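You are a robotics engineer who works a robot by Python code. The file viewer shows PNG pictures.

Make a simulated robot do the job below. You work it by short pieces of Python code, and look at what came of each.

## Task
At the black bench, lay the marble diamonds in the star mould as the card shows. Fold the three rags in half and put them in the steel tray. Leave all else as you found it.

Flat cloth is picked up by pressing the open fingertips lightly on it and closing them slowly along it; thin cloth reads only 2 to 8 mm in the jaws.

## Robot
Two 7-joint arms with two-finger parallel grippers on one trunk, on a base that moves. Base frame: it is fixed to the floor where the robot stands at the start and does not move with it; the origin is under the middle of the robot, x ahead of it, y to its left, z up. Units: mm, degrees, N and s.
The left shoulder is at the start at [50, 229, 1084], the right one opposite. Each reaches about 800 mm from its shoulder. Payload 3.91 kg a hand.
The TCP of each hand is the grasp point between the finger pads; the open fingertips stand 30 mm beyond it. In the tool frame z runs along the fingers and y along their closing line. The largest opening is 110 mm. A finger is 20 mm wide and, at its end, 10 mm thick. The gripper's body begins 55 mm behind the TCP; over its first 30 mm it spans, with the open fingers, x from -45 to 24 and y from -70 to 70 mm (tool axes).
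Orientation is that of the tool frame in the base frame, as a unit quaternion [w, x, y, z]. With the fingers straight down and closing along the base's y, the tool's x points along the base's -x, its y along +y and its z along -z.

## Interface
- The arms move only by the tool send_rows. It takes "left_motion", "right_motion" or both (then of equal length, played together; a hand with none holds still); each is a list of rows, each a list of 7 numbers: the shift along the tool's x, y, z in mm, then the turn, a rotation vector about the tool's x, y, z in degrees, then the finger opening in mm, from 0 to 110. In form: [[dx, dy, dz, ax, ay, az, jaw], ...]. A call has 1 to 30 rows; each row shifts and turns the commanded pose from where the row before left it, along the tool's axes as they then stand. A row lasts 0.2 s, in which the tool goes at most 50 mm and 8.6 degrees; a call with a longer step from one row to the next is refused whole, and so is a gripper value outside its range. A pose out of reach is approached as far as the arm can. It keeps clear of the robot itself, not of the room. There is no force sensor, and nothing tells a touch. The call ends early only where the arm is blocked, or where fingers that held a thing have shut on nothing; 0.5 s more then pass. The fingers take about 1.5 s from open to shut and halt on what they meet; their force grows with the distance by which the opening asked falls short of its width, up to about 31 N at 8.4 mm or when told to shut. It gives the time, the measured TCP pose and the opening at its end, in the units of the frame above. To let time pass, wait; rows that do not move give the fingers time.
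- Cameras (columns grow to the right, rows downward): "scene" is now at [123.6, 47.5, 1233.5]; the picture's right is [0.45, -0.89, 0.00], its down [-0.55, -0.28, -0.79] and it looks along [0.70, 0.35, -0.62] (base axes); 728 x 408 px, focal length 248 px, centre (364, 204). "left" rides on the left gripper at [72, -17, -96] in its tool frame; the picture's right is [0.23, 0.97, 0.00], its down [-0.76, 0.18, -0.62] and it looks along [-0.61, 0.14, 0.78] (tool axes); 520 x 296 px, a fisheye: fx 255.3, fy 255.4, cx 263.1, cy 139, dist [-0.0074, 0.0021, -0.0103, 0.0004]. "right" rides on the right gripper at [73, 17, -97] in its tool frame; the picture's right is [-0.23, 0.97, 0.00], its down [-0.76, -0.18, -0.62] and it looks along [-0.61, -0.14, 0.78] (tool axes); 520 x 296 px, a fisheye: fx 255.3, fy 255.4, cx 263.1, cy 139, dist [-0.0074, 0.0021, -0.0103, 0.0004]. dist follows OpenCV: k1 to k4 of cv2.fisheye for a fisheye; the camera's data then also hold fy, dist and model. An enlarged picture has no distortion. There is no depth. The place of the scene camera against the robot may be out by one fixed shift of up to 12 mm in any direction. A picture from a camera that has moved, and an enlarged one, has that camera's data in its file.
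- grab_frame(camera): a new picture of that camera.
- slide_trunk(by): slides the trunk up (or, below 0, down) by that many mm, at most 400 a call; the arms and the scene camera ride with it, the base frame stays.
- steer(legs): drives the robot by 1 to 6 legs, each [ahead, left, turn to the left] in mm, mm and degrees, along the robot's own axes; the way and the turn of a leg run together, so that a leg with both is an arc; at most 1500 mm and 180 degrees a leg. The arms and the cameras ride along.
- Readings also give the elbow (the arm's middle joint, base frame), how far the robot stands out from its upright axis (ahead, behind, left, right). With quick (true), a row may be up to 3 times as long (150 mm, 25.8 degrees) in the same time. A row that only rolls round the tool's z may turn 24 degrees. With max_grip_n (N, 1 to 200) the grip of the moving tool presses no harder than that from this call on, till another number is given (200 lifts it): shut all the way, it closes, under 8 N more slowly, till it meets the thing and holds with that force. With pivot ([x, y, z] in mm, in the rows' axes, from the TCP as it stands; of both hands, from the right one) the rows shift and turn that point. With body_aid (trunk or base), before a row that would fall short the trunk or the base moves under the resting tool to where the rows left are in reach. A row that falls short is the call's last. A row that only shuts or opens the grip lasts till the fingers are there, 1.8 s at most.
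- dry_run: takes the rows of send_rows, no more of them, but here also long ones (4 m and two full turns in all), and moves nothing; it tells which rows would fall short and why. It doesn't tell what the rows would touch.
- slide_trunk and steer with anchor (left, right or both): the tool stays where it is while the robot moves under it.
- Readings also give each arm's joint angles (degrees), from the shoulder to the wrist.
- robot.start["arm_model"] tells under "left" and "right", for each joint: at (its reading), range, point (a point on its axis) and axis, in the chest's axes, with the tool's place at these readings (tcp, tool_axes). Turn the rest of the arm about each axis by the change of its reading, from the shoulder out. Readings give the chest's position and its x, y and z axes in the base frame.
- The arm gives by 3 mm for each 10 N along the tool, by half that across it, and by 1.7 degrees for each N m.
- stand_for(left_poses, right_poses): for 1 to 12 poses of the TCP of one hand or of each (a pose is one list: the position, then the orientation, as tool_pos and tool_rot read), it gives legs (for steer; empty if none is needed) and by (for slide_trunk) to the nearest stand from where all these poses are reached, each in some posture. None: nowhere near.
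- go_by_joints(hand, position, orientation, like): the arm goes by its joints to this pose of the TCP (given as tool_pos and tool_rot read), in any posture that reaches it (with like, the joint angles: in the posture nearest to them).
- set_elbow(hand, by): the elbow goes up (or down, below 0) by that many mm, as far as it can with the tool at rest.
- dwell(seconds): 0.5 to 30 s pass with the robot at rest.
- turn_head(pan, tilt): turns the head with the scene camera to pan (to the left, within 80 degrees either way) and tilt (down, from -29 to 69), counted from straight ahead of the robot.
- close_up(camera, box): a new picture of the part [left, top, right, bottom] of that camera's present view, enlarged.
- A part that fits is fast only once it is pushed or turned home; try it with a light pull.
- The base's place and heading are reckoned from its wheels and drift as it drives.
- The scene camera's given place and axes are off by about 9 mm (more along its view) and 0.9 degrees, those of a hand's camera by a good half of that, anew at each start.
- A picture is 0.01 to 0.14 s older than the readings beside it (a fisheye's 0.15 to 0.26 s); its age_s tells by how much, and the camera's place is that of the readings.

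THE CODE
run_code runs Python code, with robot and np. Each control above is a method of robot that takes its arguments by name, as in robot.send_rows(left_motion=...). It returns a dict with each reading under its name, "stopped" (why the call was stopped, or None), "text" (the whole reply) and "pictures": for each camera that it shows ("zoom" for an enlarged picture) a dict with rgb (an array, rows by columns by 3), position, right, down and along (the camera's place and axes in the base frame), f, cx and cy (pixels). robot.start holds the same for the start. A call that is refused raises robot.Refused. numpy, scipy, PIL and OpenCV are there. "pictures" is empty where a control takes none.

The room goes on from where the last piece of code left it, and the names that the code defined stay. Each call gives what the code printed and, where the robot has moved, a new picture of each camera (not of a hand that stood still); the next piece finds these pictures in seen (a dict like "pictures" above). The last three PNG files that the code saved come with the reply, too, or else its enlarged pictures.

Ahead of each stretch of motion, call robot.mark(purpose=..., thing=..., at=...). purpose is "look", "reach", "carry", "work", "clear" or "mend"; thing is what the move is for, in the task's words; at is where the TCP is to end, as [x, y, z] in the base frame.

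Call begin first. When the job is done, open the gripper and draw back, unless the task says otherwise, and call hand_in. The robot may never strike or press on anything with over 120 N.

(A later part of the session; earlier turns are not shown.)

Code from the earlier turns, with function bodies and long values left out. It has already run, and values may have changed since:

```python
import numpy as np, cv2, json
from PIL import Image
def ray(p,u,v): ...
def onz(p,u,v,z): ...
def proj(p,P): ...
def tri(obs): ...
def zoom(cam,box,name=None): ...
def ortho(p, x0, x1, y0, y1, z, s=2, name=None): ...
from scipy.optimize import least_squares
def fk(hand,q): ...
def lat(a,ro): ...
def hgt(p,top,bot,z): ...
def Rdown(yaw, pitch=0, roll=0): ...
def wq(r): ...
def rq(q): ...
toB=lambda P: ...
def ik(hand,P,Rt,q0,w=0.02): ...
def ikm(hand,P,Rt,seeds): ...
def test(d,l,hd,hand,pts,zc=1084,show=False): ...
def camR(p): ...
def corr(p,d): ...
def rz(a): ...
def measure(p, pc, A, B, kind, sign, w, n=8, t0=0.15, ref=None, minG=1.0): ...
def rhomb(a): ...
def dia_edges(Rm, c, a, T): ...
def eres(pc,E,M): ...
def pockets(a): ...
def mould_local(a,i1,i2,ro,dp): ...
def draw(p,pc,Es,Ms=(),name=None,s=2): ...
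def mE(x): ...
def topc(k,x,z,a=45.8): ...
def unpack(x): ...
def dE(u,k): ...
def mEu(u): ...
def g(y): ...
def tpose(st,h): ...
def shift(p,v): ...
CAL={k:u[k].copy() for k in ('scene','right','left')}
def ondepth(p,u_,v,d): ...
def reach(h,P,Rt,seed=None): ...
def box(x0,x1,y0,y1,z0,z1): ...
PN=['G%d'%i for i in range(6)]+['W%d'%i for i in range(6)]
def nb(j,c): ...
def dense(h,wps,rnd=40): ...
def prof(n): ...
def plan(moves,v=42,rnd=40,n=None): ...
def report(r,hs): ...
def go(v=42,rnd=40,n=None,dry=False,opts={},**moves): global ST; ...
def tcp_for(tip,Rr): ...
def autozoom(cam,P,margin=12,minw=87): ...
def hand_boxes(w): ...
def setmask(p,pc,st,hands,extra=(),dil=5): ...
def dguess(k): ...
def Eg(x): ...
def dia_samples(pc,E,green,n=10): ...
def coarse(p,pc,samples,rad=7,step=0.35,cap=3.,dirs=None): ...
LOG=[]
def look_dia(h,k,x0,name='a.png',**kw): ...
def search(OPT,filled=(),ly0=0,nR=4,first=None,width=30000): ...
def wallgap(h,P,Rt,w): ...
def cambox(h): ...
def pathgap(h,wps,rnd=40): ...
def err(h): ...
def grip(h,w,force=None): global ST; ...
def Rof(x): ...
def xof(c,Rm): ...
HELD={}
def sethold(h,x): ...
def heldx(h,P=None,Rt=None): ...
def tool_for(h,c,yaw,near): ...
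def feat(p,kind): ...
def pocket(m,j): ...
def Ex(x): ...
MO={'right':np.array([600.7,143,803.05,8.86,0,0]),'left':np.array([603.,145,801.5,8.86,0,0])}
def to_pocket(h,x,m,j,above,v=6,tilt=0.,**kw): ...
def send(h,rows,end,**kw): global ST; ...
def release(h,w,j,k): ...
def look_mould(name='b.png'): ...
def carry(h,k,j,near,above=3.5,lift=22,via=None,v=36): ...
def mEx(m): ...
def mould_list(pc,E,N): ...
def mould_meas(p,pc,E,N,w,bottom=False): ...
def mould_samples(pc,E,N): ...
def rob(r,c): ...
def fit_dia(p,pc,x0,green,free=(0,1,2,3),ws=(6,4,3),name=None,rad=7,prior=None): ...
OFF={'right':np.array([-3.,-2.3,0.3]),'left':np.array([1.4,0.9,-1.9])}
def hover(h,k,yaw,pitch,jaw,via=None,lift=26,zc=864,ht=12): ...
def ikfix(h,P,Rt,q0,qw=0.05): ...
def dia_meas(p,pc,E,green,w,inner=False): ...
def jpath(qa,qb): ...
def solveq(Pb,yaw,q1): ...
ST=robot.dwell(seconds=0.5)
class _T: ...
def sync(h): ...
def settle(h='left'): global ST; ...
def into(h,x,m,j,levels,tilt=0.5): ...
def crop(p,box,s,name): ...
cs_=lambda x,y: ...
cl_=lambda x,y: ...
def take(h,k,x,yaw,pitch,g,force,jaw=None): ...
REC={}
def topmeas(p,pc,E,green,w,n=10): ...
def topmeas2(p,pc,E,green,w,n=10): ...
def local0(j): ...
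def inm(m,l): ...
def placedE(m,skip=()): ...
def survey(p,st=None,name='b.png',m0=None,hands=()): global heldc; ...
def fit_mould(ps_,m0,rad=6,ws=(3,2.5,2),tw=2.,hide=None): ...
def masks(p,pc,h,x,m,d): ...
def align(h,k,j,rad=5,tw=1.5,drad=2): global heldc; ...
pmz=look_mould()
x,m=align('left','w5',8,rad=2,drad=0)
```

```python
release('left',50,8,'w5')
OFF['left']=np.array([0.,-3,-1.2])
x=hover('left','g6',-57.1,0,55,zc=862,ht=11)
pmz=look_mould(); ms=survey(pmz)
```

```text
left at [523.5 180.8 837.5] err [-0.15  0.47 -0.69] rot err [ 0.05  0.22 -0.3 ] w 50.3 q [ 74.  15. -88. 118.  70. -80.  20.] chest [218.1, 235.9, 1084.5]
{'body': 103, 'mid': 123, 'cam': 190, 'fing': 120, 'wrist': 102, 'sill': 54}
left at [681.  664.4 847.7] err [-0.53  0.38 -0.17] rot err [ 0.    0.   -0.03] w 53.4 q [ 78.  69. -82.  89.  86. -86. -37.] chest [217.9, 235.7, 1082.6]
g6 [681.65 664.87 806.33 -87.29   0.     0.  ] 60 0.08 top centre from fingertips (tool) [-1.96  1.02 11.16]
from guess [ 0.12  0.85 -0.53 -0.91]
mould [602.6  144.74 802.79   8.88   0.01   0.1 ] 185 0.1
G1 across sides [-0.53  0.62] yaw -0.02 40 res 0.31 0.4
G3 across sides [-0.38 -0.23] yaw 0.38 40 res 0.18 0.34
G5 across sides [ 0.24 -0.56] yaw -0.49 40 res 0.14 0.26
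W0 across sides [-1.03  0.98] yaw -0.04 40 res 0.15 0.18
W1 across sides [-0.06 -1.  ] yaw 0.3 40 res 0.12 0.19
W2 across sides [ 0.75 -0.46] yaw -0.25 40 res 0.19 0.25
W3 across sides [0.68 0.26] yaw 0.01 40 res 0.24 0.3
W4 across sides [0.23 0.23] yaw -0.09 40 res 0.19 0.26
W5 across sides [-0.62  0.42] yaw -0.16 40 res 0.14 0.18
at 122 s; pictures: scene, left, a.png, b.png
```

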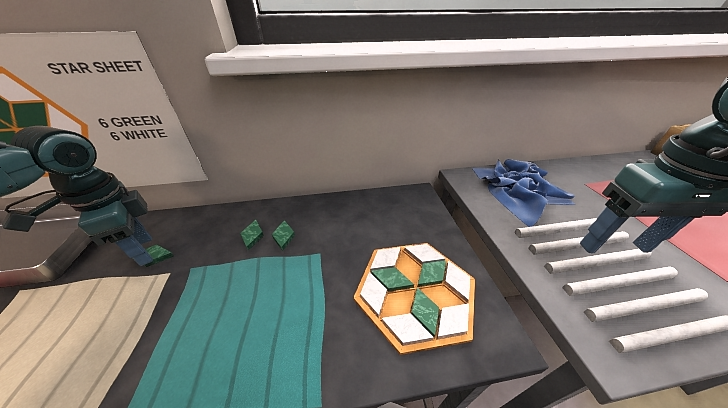

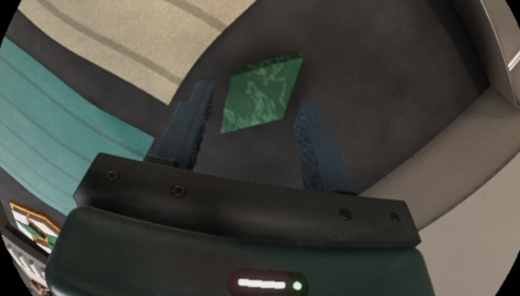

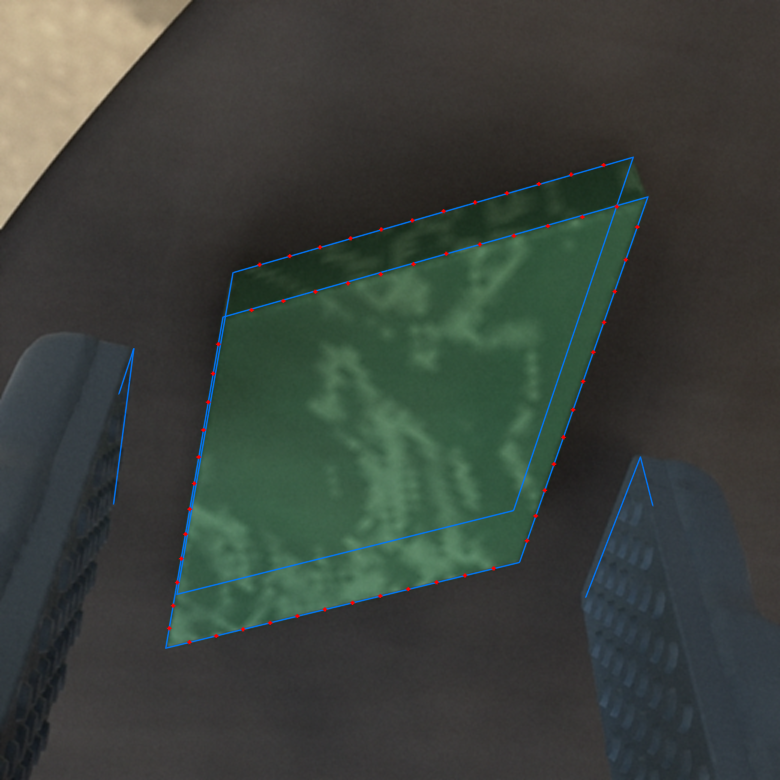

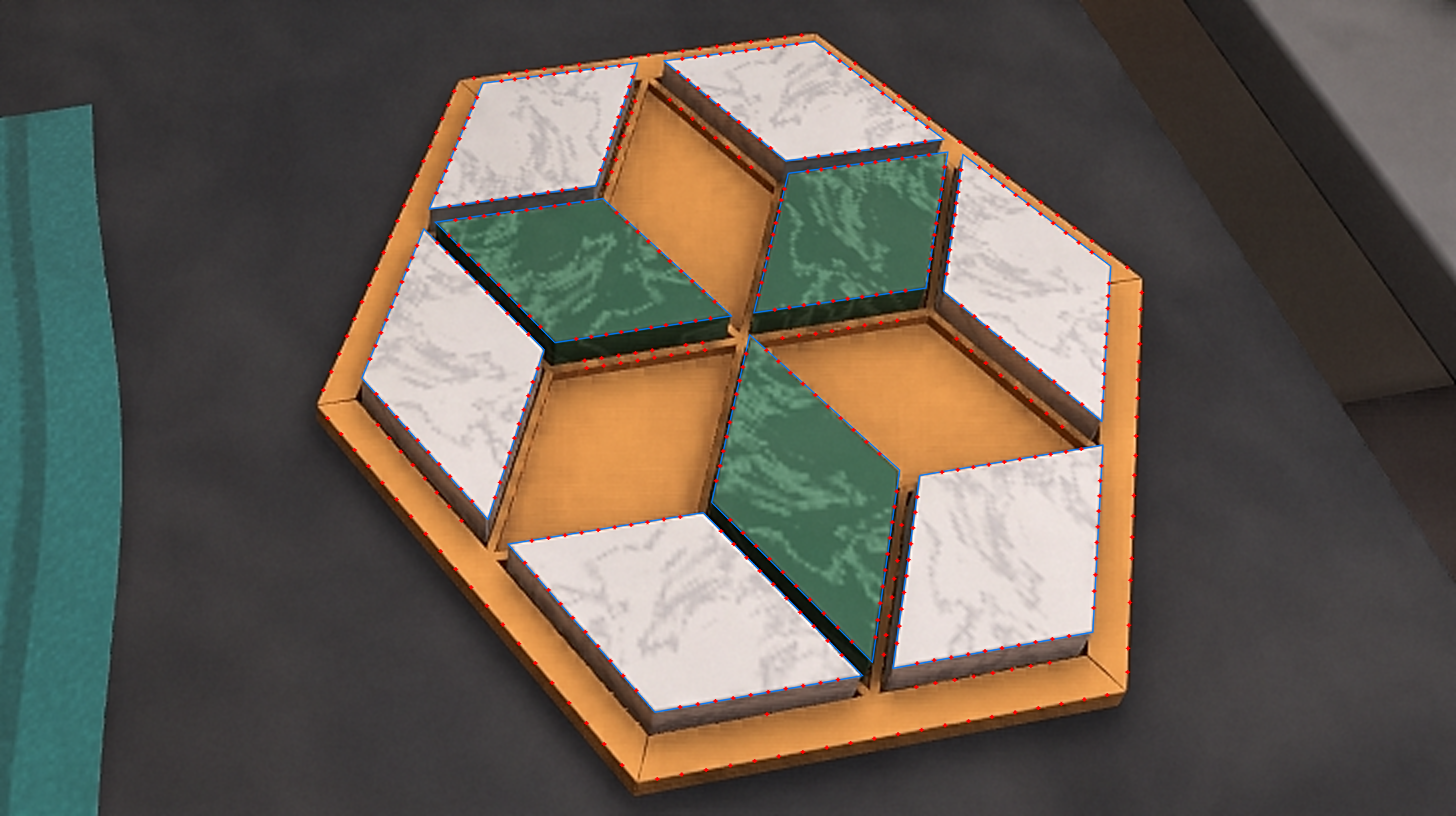

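```python
x=take('left','g6',x,x[3]+30,0,3.0,20)
```

```text
left at [682.9 663.7 832.9] err [-0.61  0.75 -0.81] rot err [ 0.1  -0.05  0.12] w 53.4 q [ 76.  68. -83.  89.  85. -84. -37.] chest [217.9, 235.7, 1082.6]
left at [682.8 663.7 833.4] err [-0.71  0.75 -0.31] rot err [ 0.1  -0.05  0.12] w 40.2 q [ 76.  68. -83.  89.  85. -84. -37.] chest [217.9, 235.8, 1082.6]
g6 [681.41 664.8  807.13 -87.21   0.     0.  ] 41 0.12 top centre from fingertips (tool) [-0.15 -0.33 -3.6 ]
at 124 s; pictures: scene, left, a.png
```

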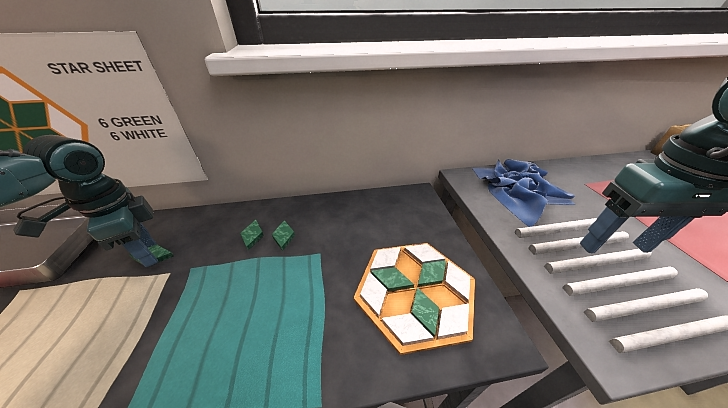

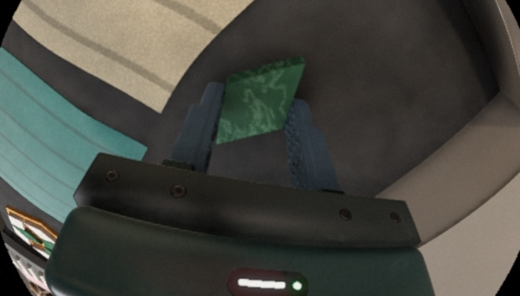

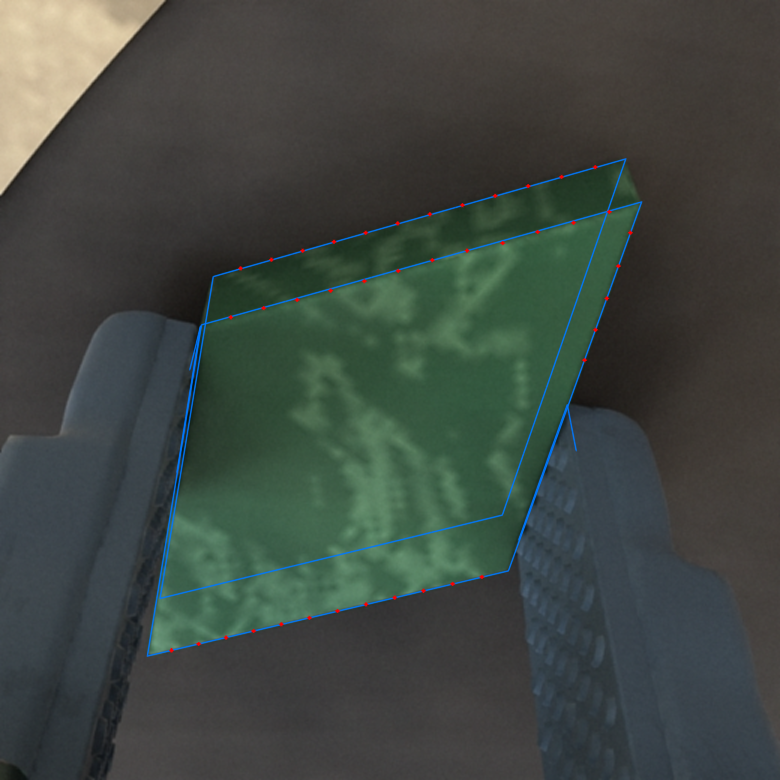

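```python
MO['left']=np.array([595.9,144.9,803,8.0,0,0])
carry('left','g6',2,-21,above=5.5,v=38)
print(ST['left_width'])
x,m=align('left','g6',2,rad=5)
```

```text
{'body': 101, 'mid': 121, 'cam': 188, 'fing': 127, 'wrist': 100, 'sill': 52}
left at [567.4 180.9 845.7] err [-0.71  0.1  -1.27] rot err [-0.16  0.12  0.01] w 40.2 q [ 78.   6. -87. 102.  78. -94.  72.] chest [218.0, 235.9, 1084.0]
40.2
held change [ 0.49 -0.08 -0.53 -0.02 -0.04  0.18] 41 0.17
 in tool [-0.63 -0.23 -3.07]
mould [596.71 145.02 803.65   7.89   0.32  -0.27] [151, 20] 0.15
bottom centre from pocket (mould axes) [-1.81  0.85  2.96] across sides [ 1.83 -0.19] yaw off 0.01 tilt off [-0.5   0.51]
at 129 s; pictures: scene, left, a.png
```

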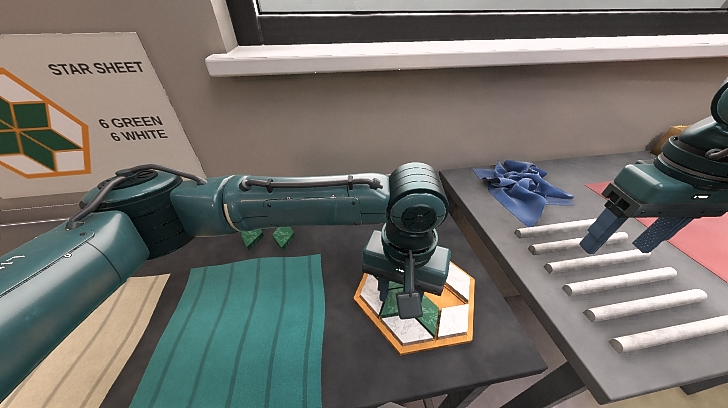

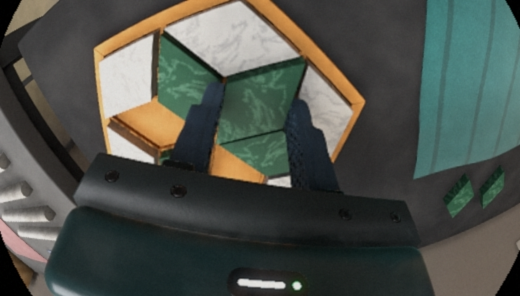

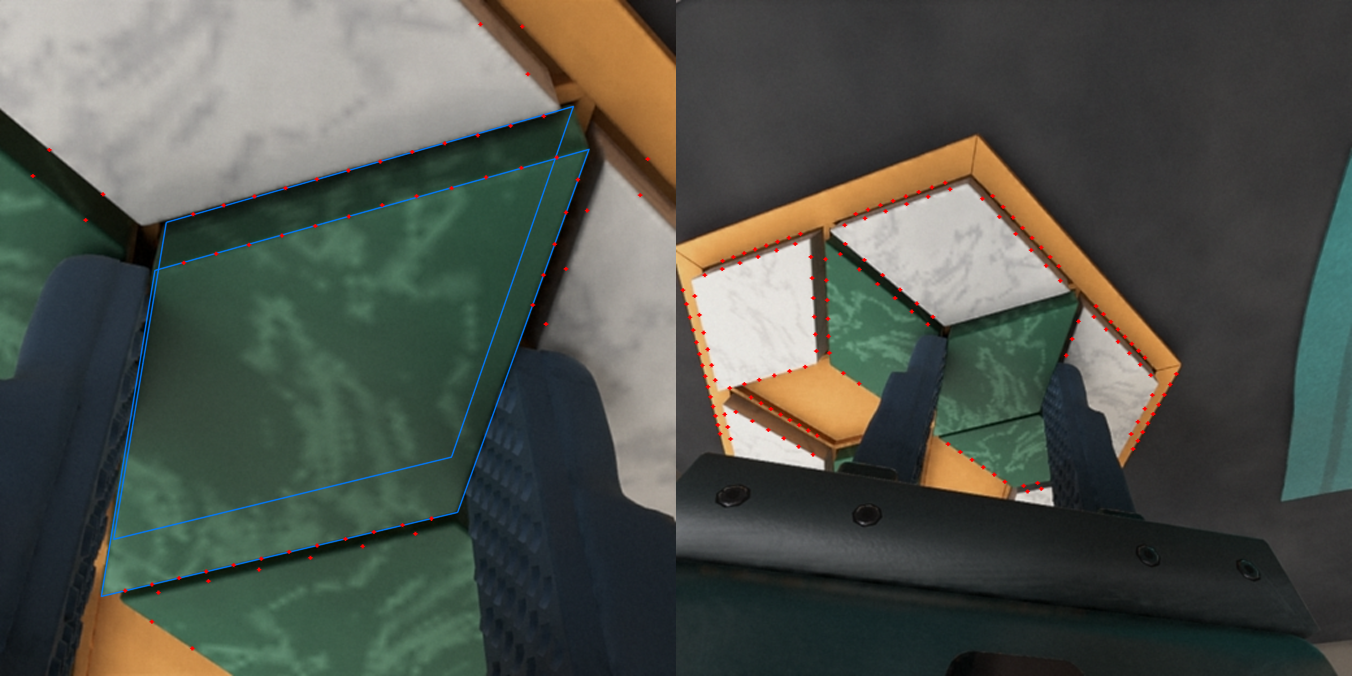

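```python
x[:3]-=0.7*np.array([0.49,-0.08,-0.53]); sethold('left',x)
into('left',x,m,2,[2.8,1.6,0.5,-0.4],tilt=0.8); settle()
x,m=align('left','g6',2,rad=2,drad=0)
```

```text
left at [569.7 179.9 843.8] err [-0.4  -0.    0.56] rot err [-0.08 -0.03 -0.09] w 40.2 q [ 78.   6. -87. 101.  78. -94.  72.] chest [217.9, 235.9, 1084.0]
held change [0. 0. 0. 0. 0. 0.] 0 0
 in tool [-0.29 -0.3  -3.44]
mould [596.8  144.88 803.61   7.92   0.28  -0.36] [150, 21] 0.15
bottom centre from pocket (mould axes) [ 0.39 -0.12  1.31] across sides [-0.38  0.08] yaw off -0.08 tilt off [-0.07  0.15]
at 130 s; pictures: scene, a.png
```

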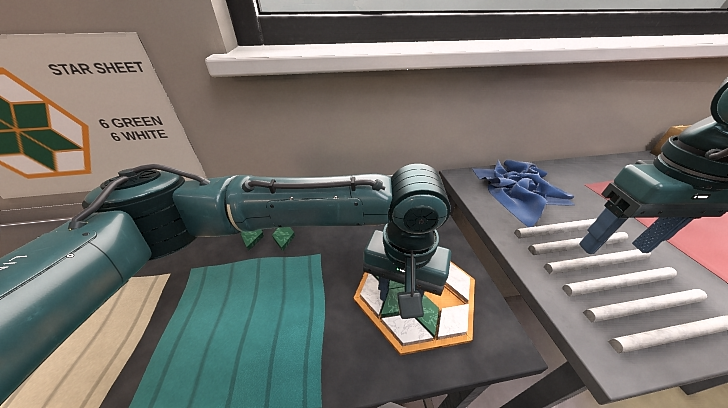

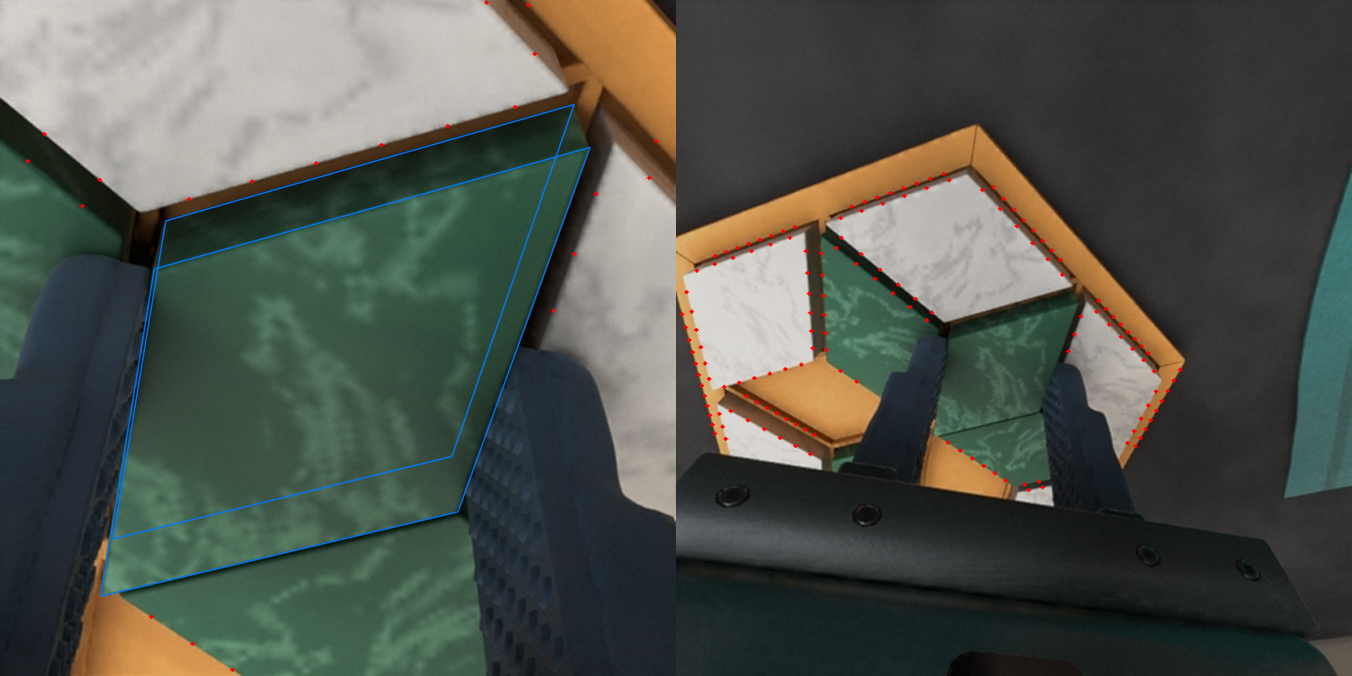

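```python
cnt=0
for l in LOG:
    if len(l)==8 and l[0]=='left' and abs(l[7][0]-597)<4:
        h,st,p,k,M,x_,pm,m_=l; pmc=corr(pm,CAL[h]); setmask(pm,pmc,st,[h],[Ex(x_)],dil=2); out=[]
        for j in (5,3,10,9,8,1,7):
            if j not in REC or (j==1 and k=='g5') or (j==7 and k in('g5','w4','w3')) or (j==8 and k!='g6'): continue
            l0=REC[j].copy(); ll=l0.copy(); ok=True
            for w in (3,2):
                Mt=topmeas2(pm,pmc,Ex(inm(m_,ll)),j<6,w,n=10)
                if len(Mt)<30 or min(np.bincount(Mt[:,0].astype(int),minlength=4))<4: ok=False;break
                s=least_squares(lambda y:rob(eres(pmc,Ex(inm(m_,np.r_[y,0,0])),Mt),.6),ll[:4]); ll[:4]=s.x
            if ok: out.append((PN[j],(ll-l0)[:3].round(2).tolist()))
        print(k,st['t'],round(pm['f']),out)
p6=autozoom('scene',Ex(heldx('left'))+[5,0,0],margin=10); Image.fromarray(p6['rgb']).resize((1456,816),Image.BICUBIC).save('b.png')
```

```text
g5 65.5 311 [('G5', [-0.05, 0.11, -0.5])]
g5 66.1 311 [('G5', [-0.0, 0.09, -0.45]), ('G3', [-0.38, 0.33, 0.23])]
g5 66.6 311 [('G5', [0.02, 0.12, -0.38]), ('G3', [-0.35, 0.33, 0.25])]
g5 68.1 311 [('G5', [0.05, 0.1, -0.36]), ('G3', [-0.34, 0.36, 0.23])]
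w4 77.2 311 [('G5', [-0.73, 0.85, -0.29]), ('W4', [-0.75, 0.52, 0.74]), ('G1', [-0.72, 1.4, -0.69])]
w4 78.9 311 [('W4', [-0.73, 0.5, 0.71]), ('G1', [-0.73, 1.36, -0.63])]
w3 89.3 311 []
w3 89.3 311 []
w3 91.3 311 []
w6 102.8 311 [('G5', [-0.3, -0.69, -0.61]), ('W1', [-0.5, -0.09, 0.7])]
w6 104.7 311 [('G5', [-0.34, -0.59, -0.28]), ('W1', [-0.46, -0.0, 0.65])]
w5 115.8 311 [('G1', [1.34, -1.39, -1.27]), ('W1', [0.34, -0.3, -0.15])]
w5 117.7 311 [('G1', [1.35, -1.31, -1.19]), ('W1', [0.34, -0.2, -0.07])]
g6 128.8 311 [('W3', [-0.13, -0.11, 0.08])]
g6 130.2 311 [('W3', [-0.12, -0.13, 0.1])]
at 130 s; pictures: b.png
```

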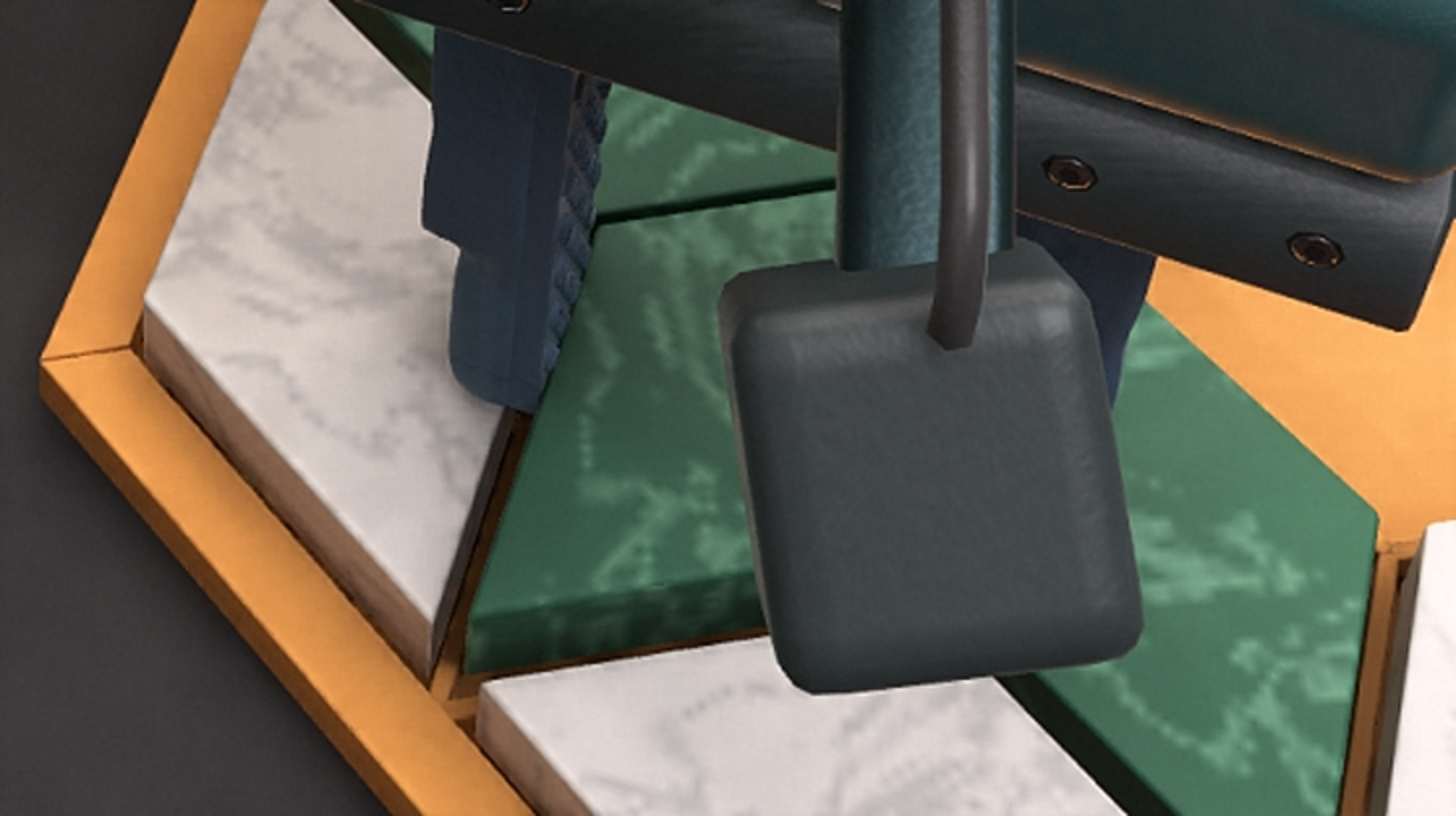

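```python
release('left',48,2,'g6'); settle()
def check_drop(j):
    h='left'; m=MO[h]; x0=inm(m,local0(j)); p=autozoom(h,Ex(x0),margin=14); pc=corr(p,CAL[h]); setmask(p,pc,ST,[h],dil=2)
    x=x0.copy()
    for w in (9,5,3):
        Mt=topmeas2(p,pc,Ex(x),True,w,n=14)
        s=least_squares(lambda y:np.r_[rob(eres(pc,Ex(y),Mt),1.5 if w>4 else .7),(y-x0)*[.1,.1,.1,.1,.5,.5]],x); x=s.x
    print('from seated',x-x0,len(Mt),np.median(abs(s.fun))); draw(p,pc,[Ex(x0)[:4]],[Mt],'a.png',s=1.6)
check_drop(2)
```

```text
left at [570.  180.2 843.7] err [-0.1   0.3   0.46] rot err [-0.19 -0.01 -0.09] w 48.0 q [ 78.   6. -87. 101.  78. -94.  72.] chest [217.9, 235.9, 1084.0]
from seated [ 0.53 -0.23  0.08  0.39 -0.2   0.23] 56 0.09635751687766272
at 131 s; pictures: scene, left, a.png
```

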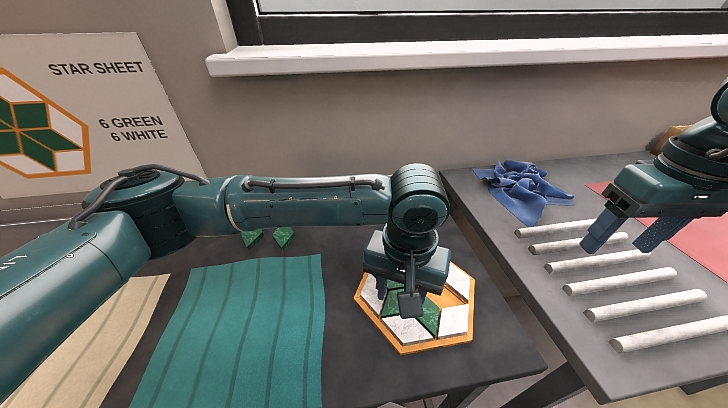

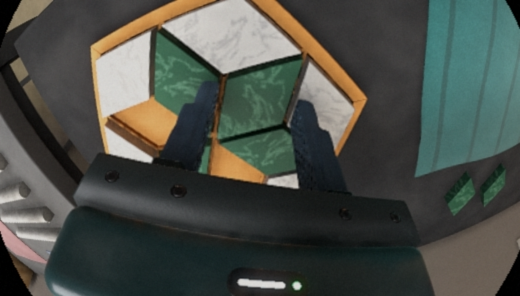

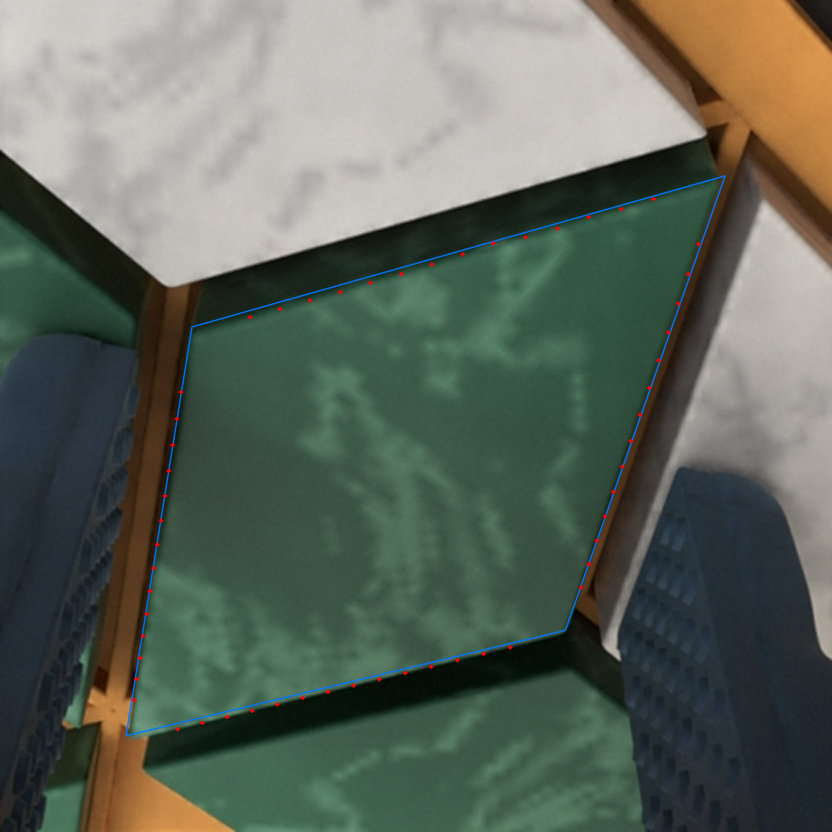

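```python
OFF['left']=np.array([-0.5,-2,-0.7])
x=hover('left','g4',-26,0,55,lift=18,zc=862,ht=11)
pmz=look_mould(); ms=survey(pmz,hands=['left'])
```

```text
{'body': 87, 'mid': 87, 'cam': 190, 'fing': 103, 'wrist': 75, 'sill': 27}
left at [737.2 482.8 847.5] err [-0.37  1.16 -0.87] rot err [-0.16 -0.2  -0.13] w 54.2 q [ 80.  44. -83.  86.  83. -89.  15.] chest [217.8, 235.7, 1082.9]
g4 [736.53 481.14 806.79   4.01   0.     0.  ] 60 0.16 top centre from fingertips (tool) [-0.92 -2.08 10.57]
from guess [-1.05 -0.49 -0.58 -0.84]
mould [602.57 144.71 802.87   8.89   0.02   0.1 ] 177 0.08
G1 across sides [-0.48  0.55] yaw -0.01 40 res 0.26 0.39
G2 across sides [-0.59  0.02] yaw 0.2 40 res 0.08 0.28
G3 across sides [ 0.61 -0.78] yaw 0.25 40 res 0.19 0.35
G5 across sides [ 0.21 -0.55] yaw -0.48 40 res 0.1 0.28
W0 across sides [-1.01  0.94] yaw -0.03 40 res 0.14 0.2
W1 across sides [ 0.07 -1.01] yaw 0.35 40 res 0.16 0.2
W2 across sides [ 0.74 -0.46] yaw -0.29 40 res 0.16 0.21
W3 across sides [0.67 0.27] yaw 0.01 40 res 0.24 0.28
W4 across sides [0.22 0.22] yaw -0.1 40 res 0.2 0.26
W5 across sides [-0.61  0.38] yaw -0.18 40 res 0.14 0.16
at 135 s; pictures: scene, left, a.png, b.png
```

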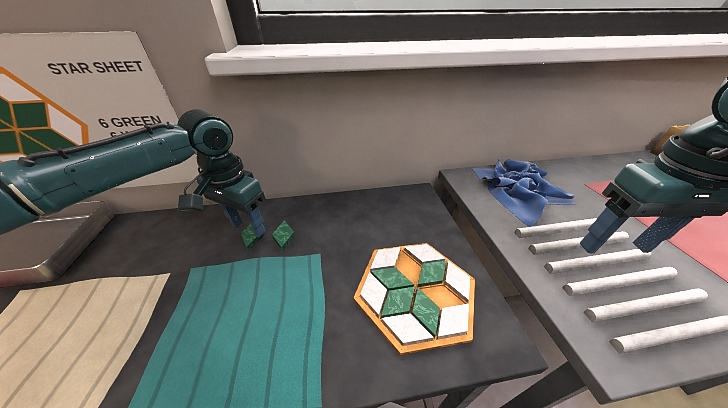

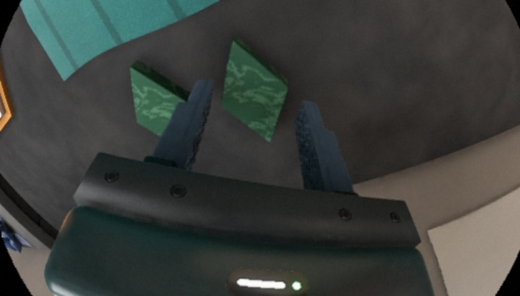

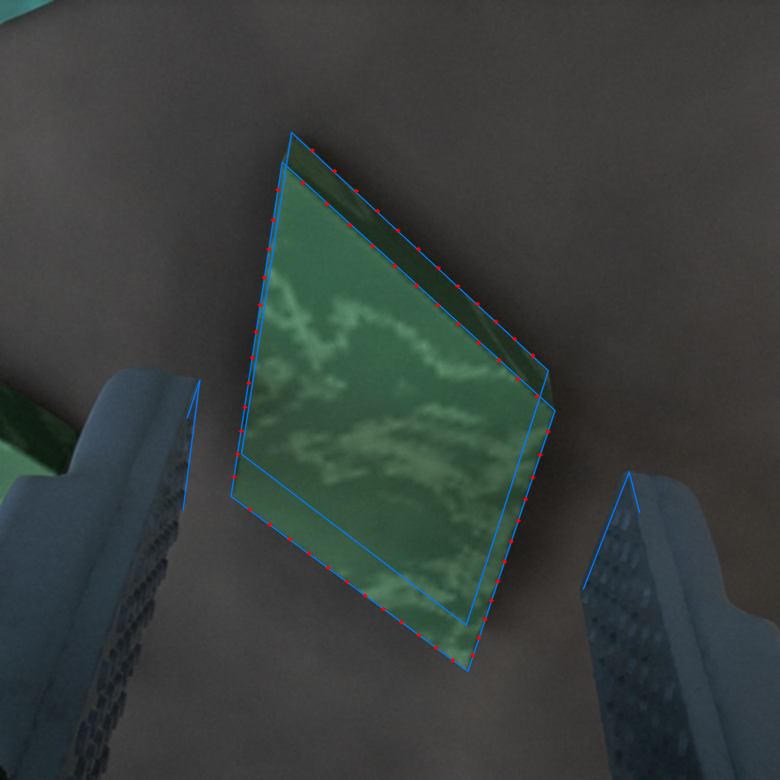

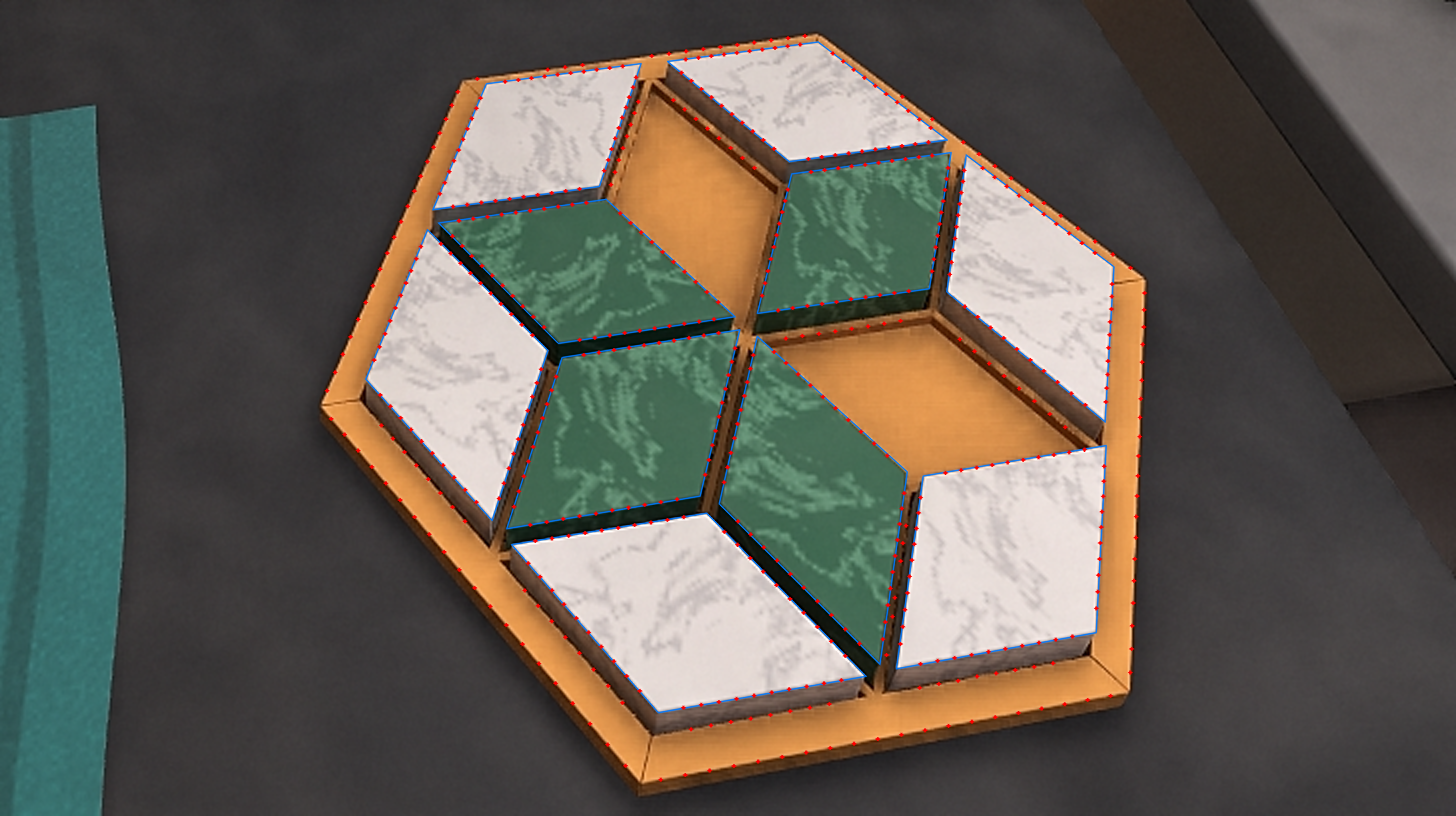

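```python
x=take('left','g4',x,x[3]-30,0,2.2,20)
```

```text
left at [736.5 479.2 834.3] err [-1.16 -0.02 -1.31] rot err [-0.14 -0.09 -0.25] w 54.2 q [ 78.  44. -83.  86.  82. -88.  16.] chest [217.8, 235.7, 1082.9]
left at [737.2 479.6 834.3] err [-0.46  0.38 -1.31] rot err [-0.05 -0.22 -0.25] w 40.2 q [ 78.  44. -83.  86.  82. -88.  16.] chest [217.8, 235.7, 1082.9]
g4 [735.86 480.33 807.02   4.17   0.     0.  ] 47 0.25 top centre from fingertips (tool) [ 0.98 -0.51 -2.63]
at 136 s; pictures: scene, left, a.png
```

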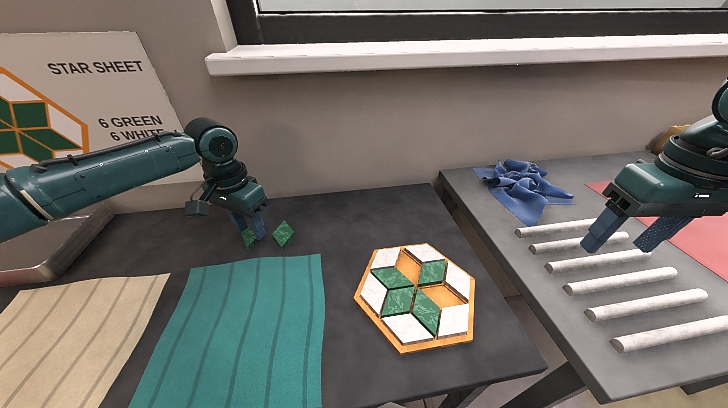

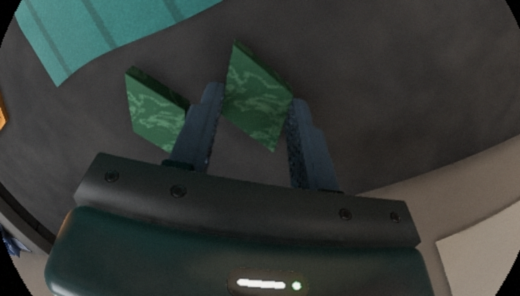

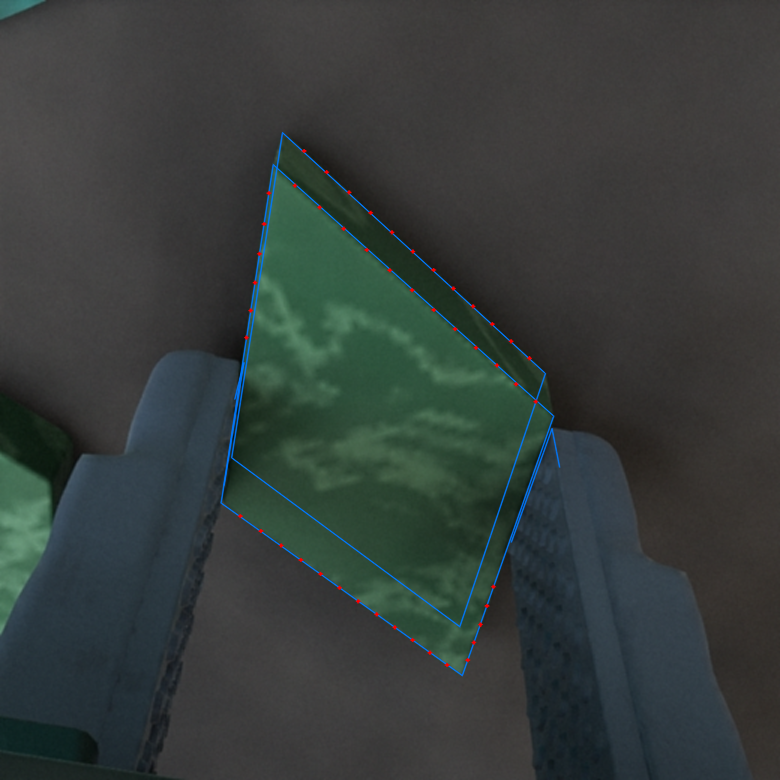

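```python
MO['left']=np.array([597.3,144.7,803.3,8.0,0,0])
carry('left','g4',0,-21,above=6,v=36)
print(ST['left_width'])
H0=HELD['left']
x,m=align('left','g4',0,rad=5)
```

```text
{'body': 87, 'mid': 87, 'cam': 190, 'fing': 110, 'wrist': 75, 'sill': 27}
left at [642.9 151.8 847.9] err [-0.08  0.64 -0.84] rot err [-0.1   0.05 -0.17] w 40.2 q [ 80.  -0. -86.  81.  79. -92.  58.] chest [218.2, 235.8, 1085.1]
40.2
held change [ 0.09 -0.03 -0.1  -0.01  0.66  0.32] 47 0.1
 in tool [ 0.89 -0.5  -2.53]
mould [596.65 145.27 803.12   8.06   0.3   -0.47] [230, 51] 0.15
bottom centre from pocket (mould axes) [-0.28  0.39  4.92] across sides [ 0.16 -0.48] yaw off -0.31 tilt off [0.16 0.84]
at 140 s; pictures: scene, left, a.png
```

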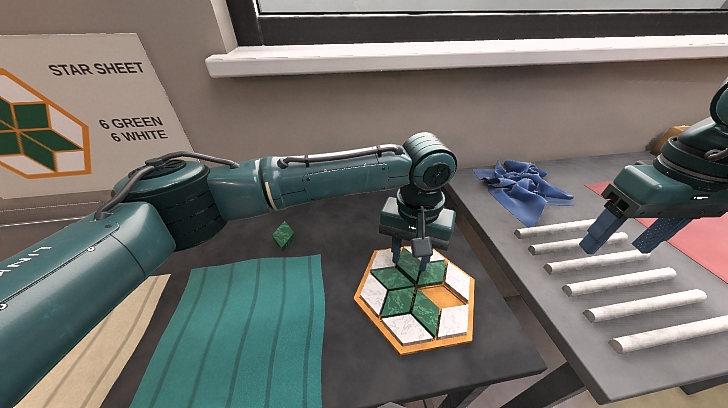

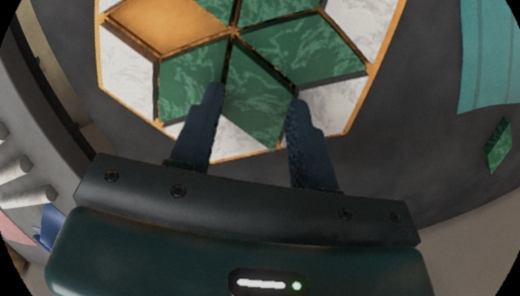

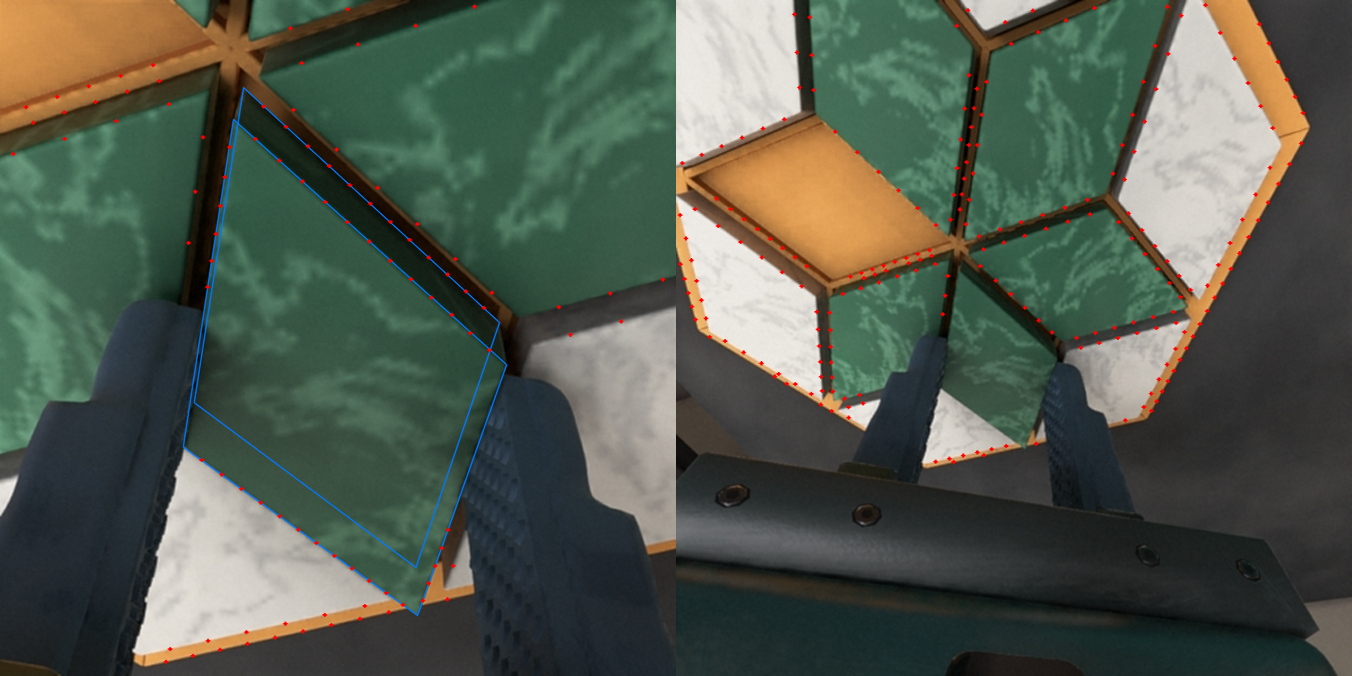

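```python
into('left',x,m,0,[3.6,2.0,0.9,0.0],tilt=0.7); settle()
x,m=align('left','g4',0,rad=2,drad=0)
```

```text
left at [642.7 151.3 843.4] err [-0.25  0.38 -0.43] rot err [ 0.01  0.05 -0.01] w 40.2 q [ 80.  -0. -87.  81.  78. -91.  59.] chest [218.0, 235.8, 1085.1]
held change [0. 0. 0. 0. 0. 0.] 0 0
 in tool [ 0.89 -0.5  -2.53]
mould [596.73 145.37 803.02   8.04   0.28  -0.5 ] [216, 57] 0.15
bottom centre from pocket (mould axes) [-0.01  0.2   0.48] across sides [ 0.17 -0.18] yaw off 0.19 tilt off [0.24 0.32]
at 141 s; pictures: scene, left, a.png
```

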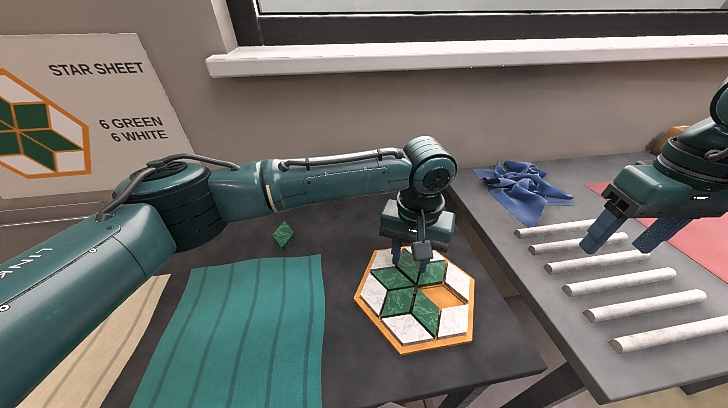

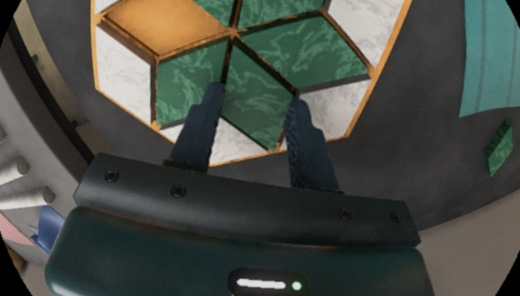

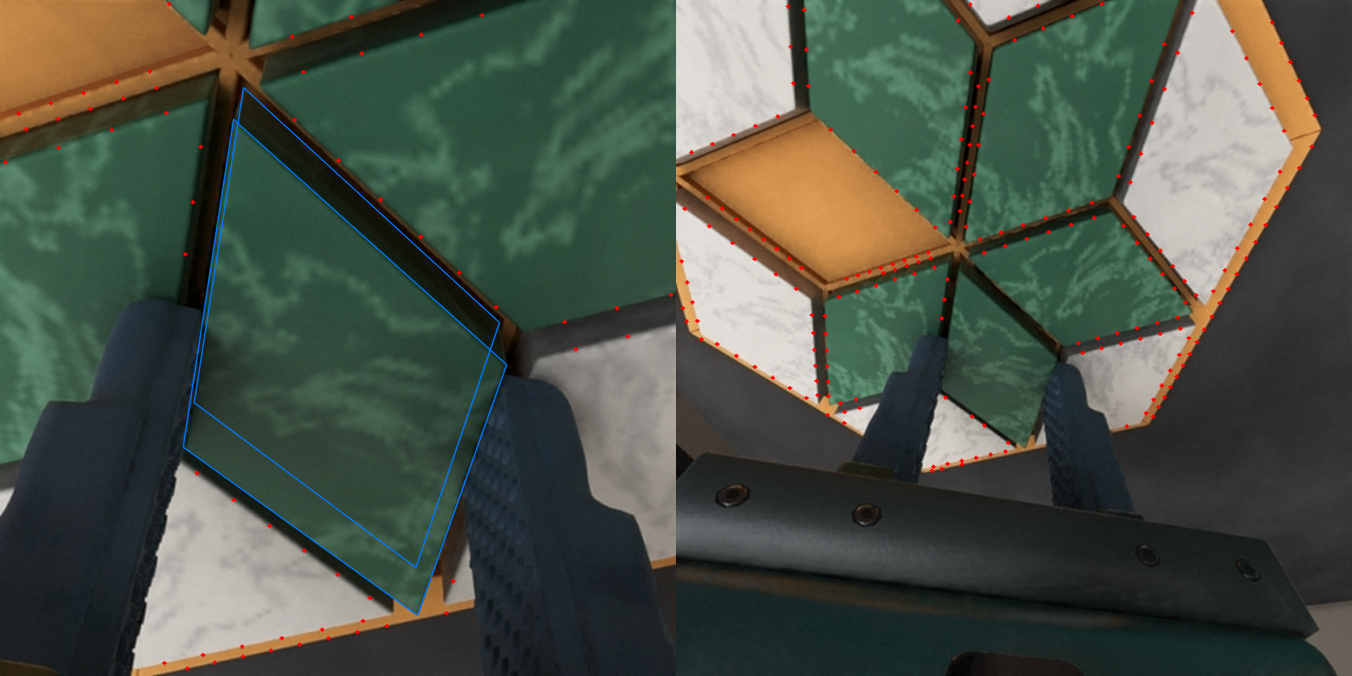

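```python
release('left',48,0,'g4'); settle(); check_drop(0)
import shutil; shutil.copy('a.png','c.png')
OFF['left']=np.array([-1.7,-2.3,-1.])
x=hover('left','g3',-21.6,0,55,lift=18,zc=862,ht=11)
pmz=look_mould(); ms=survey(pmz,hands=['left'])
```

```text
left at [642.6 151.3 843.5] err [-0.35  0.38 -0.33] rot err [ 0.12  0.03 -0.15] w 48.4 q [ 80.  -0. -87.  81.  78. -91.  59.] chest [218.1, 235.7, 1085.0]
from seated [ 0.25 -0.17 -0.17  0.12  0.09 -0.03] 56 0.0728227909327912
{'body': 104, 'mid': 101, 'cam': 208, 'fing': 120, 'wrist': 89, 'sill': 41}
left at [733.1 412.6 846.6] err [-0.65  0.93 -1.47] rot err [-0.04 -0.23 -0.19] w 54.2 q [ 80.  36. -84.  87.  82. -90.  29.] chest [218.0, 235.7, 1083.6]
g3 [733.05 411.63 806.97   8.37   0.     0.  ] 60 0.15 top centre from fingertips (tool) [-0.95 -1.08  9.64]
from guess [-0.7  -0.04 -0.09 -0.87]
mould [602.57 144.69 802.85   8.86   0.02   0.08] 175 0.06
G0 across sides [-0.03  0.22] yaw 0.32 40 res 0.06 0.14
G1 across sides [-0.62  0.51] yaw 0.15 40 res 0.2 0.26
G2 across sides [-0.57  0.02] yaw 0.2 40 res 0.07 0.23
G3 across sides [ 0.62 -0.84] yaw 0.25 40 res 0.2 0.39
G5 across sides [ 0.2 -0.6] yaw -0.47 40 res 0.12 0.29
W0 across sides [-0.99  1.05] yaw 0.08 40 res 0.17 0.22
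W1 across sides [ 0.07 -0.97] yaw 0.44 40 res 0.16 0.18
W2 across sides [ 0.74 -0.46] yaw -0.25 40 res 0.18 0.22
W3 across sides [0.7  0.26] yaw 0.03 40 res 0.23 0.27
W4 across sides [0.27 0.21] yaw -0.1 40 res 0.21 0.28
W5 across sides [-0.53  0.39] yaw -0.11 40 res 0.14 0.17
at 146 s; pictures: scene, left, c.png, a.png, b.png
```

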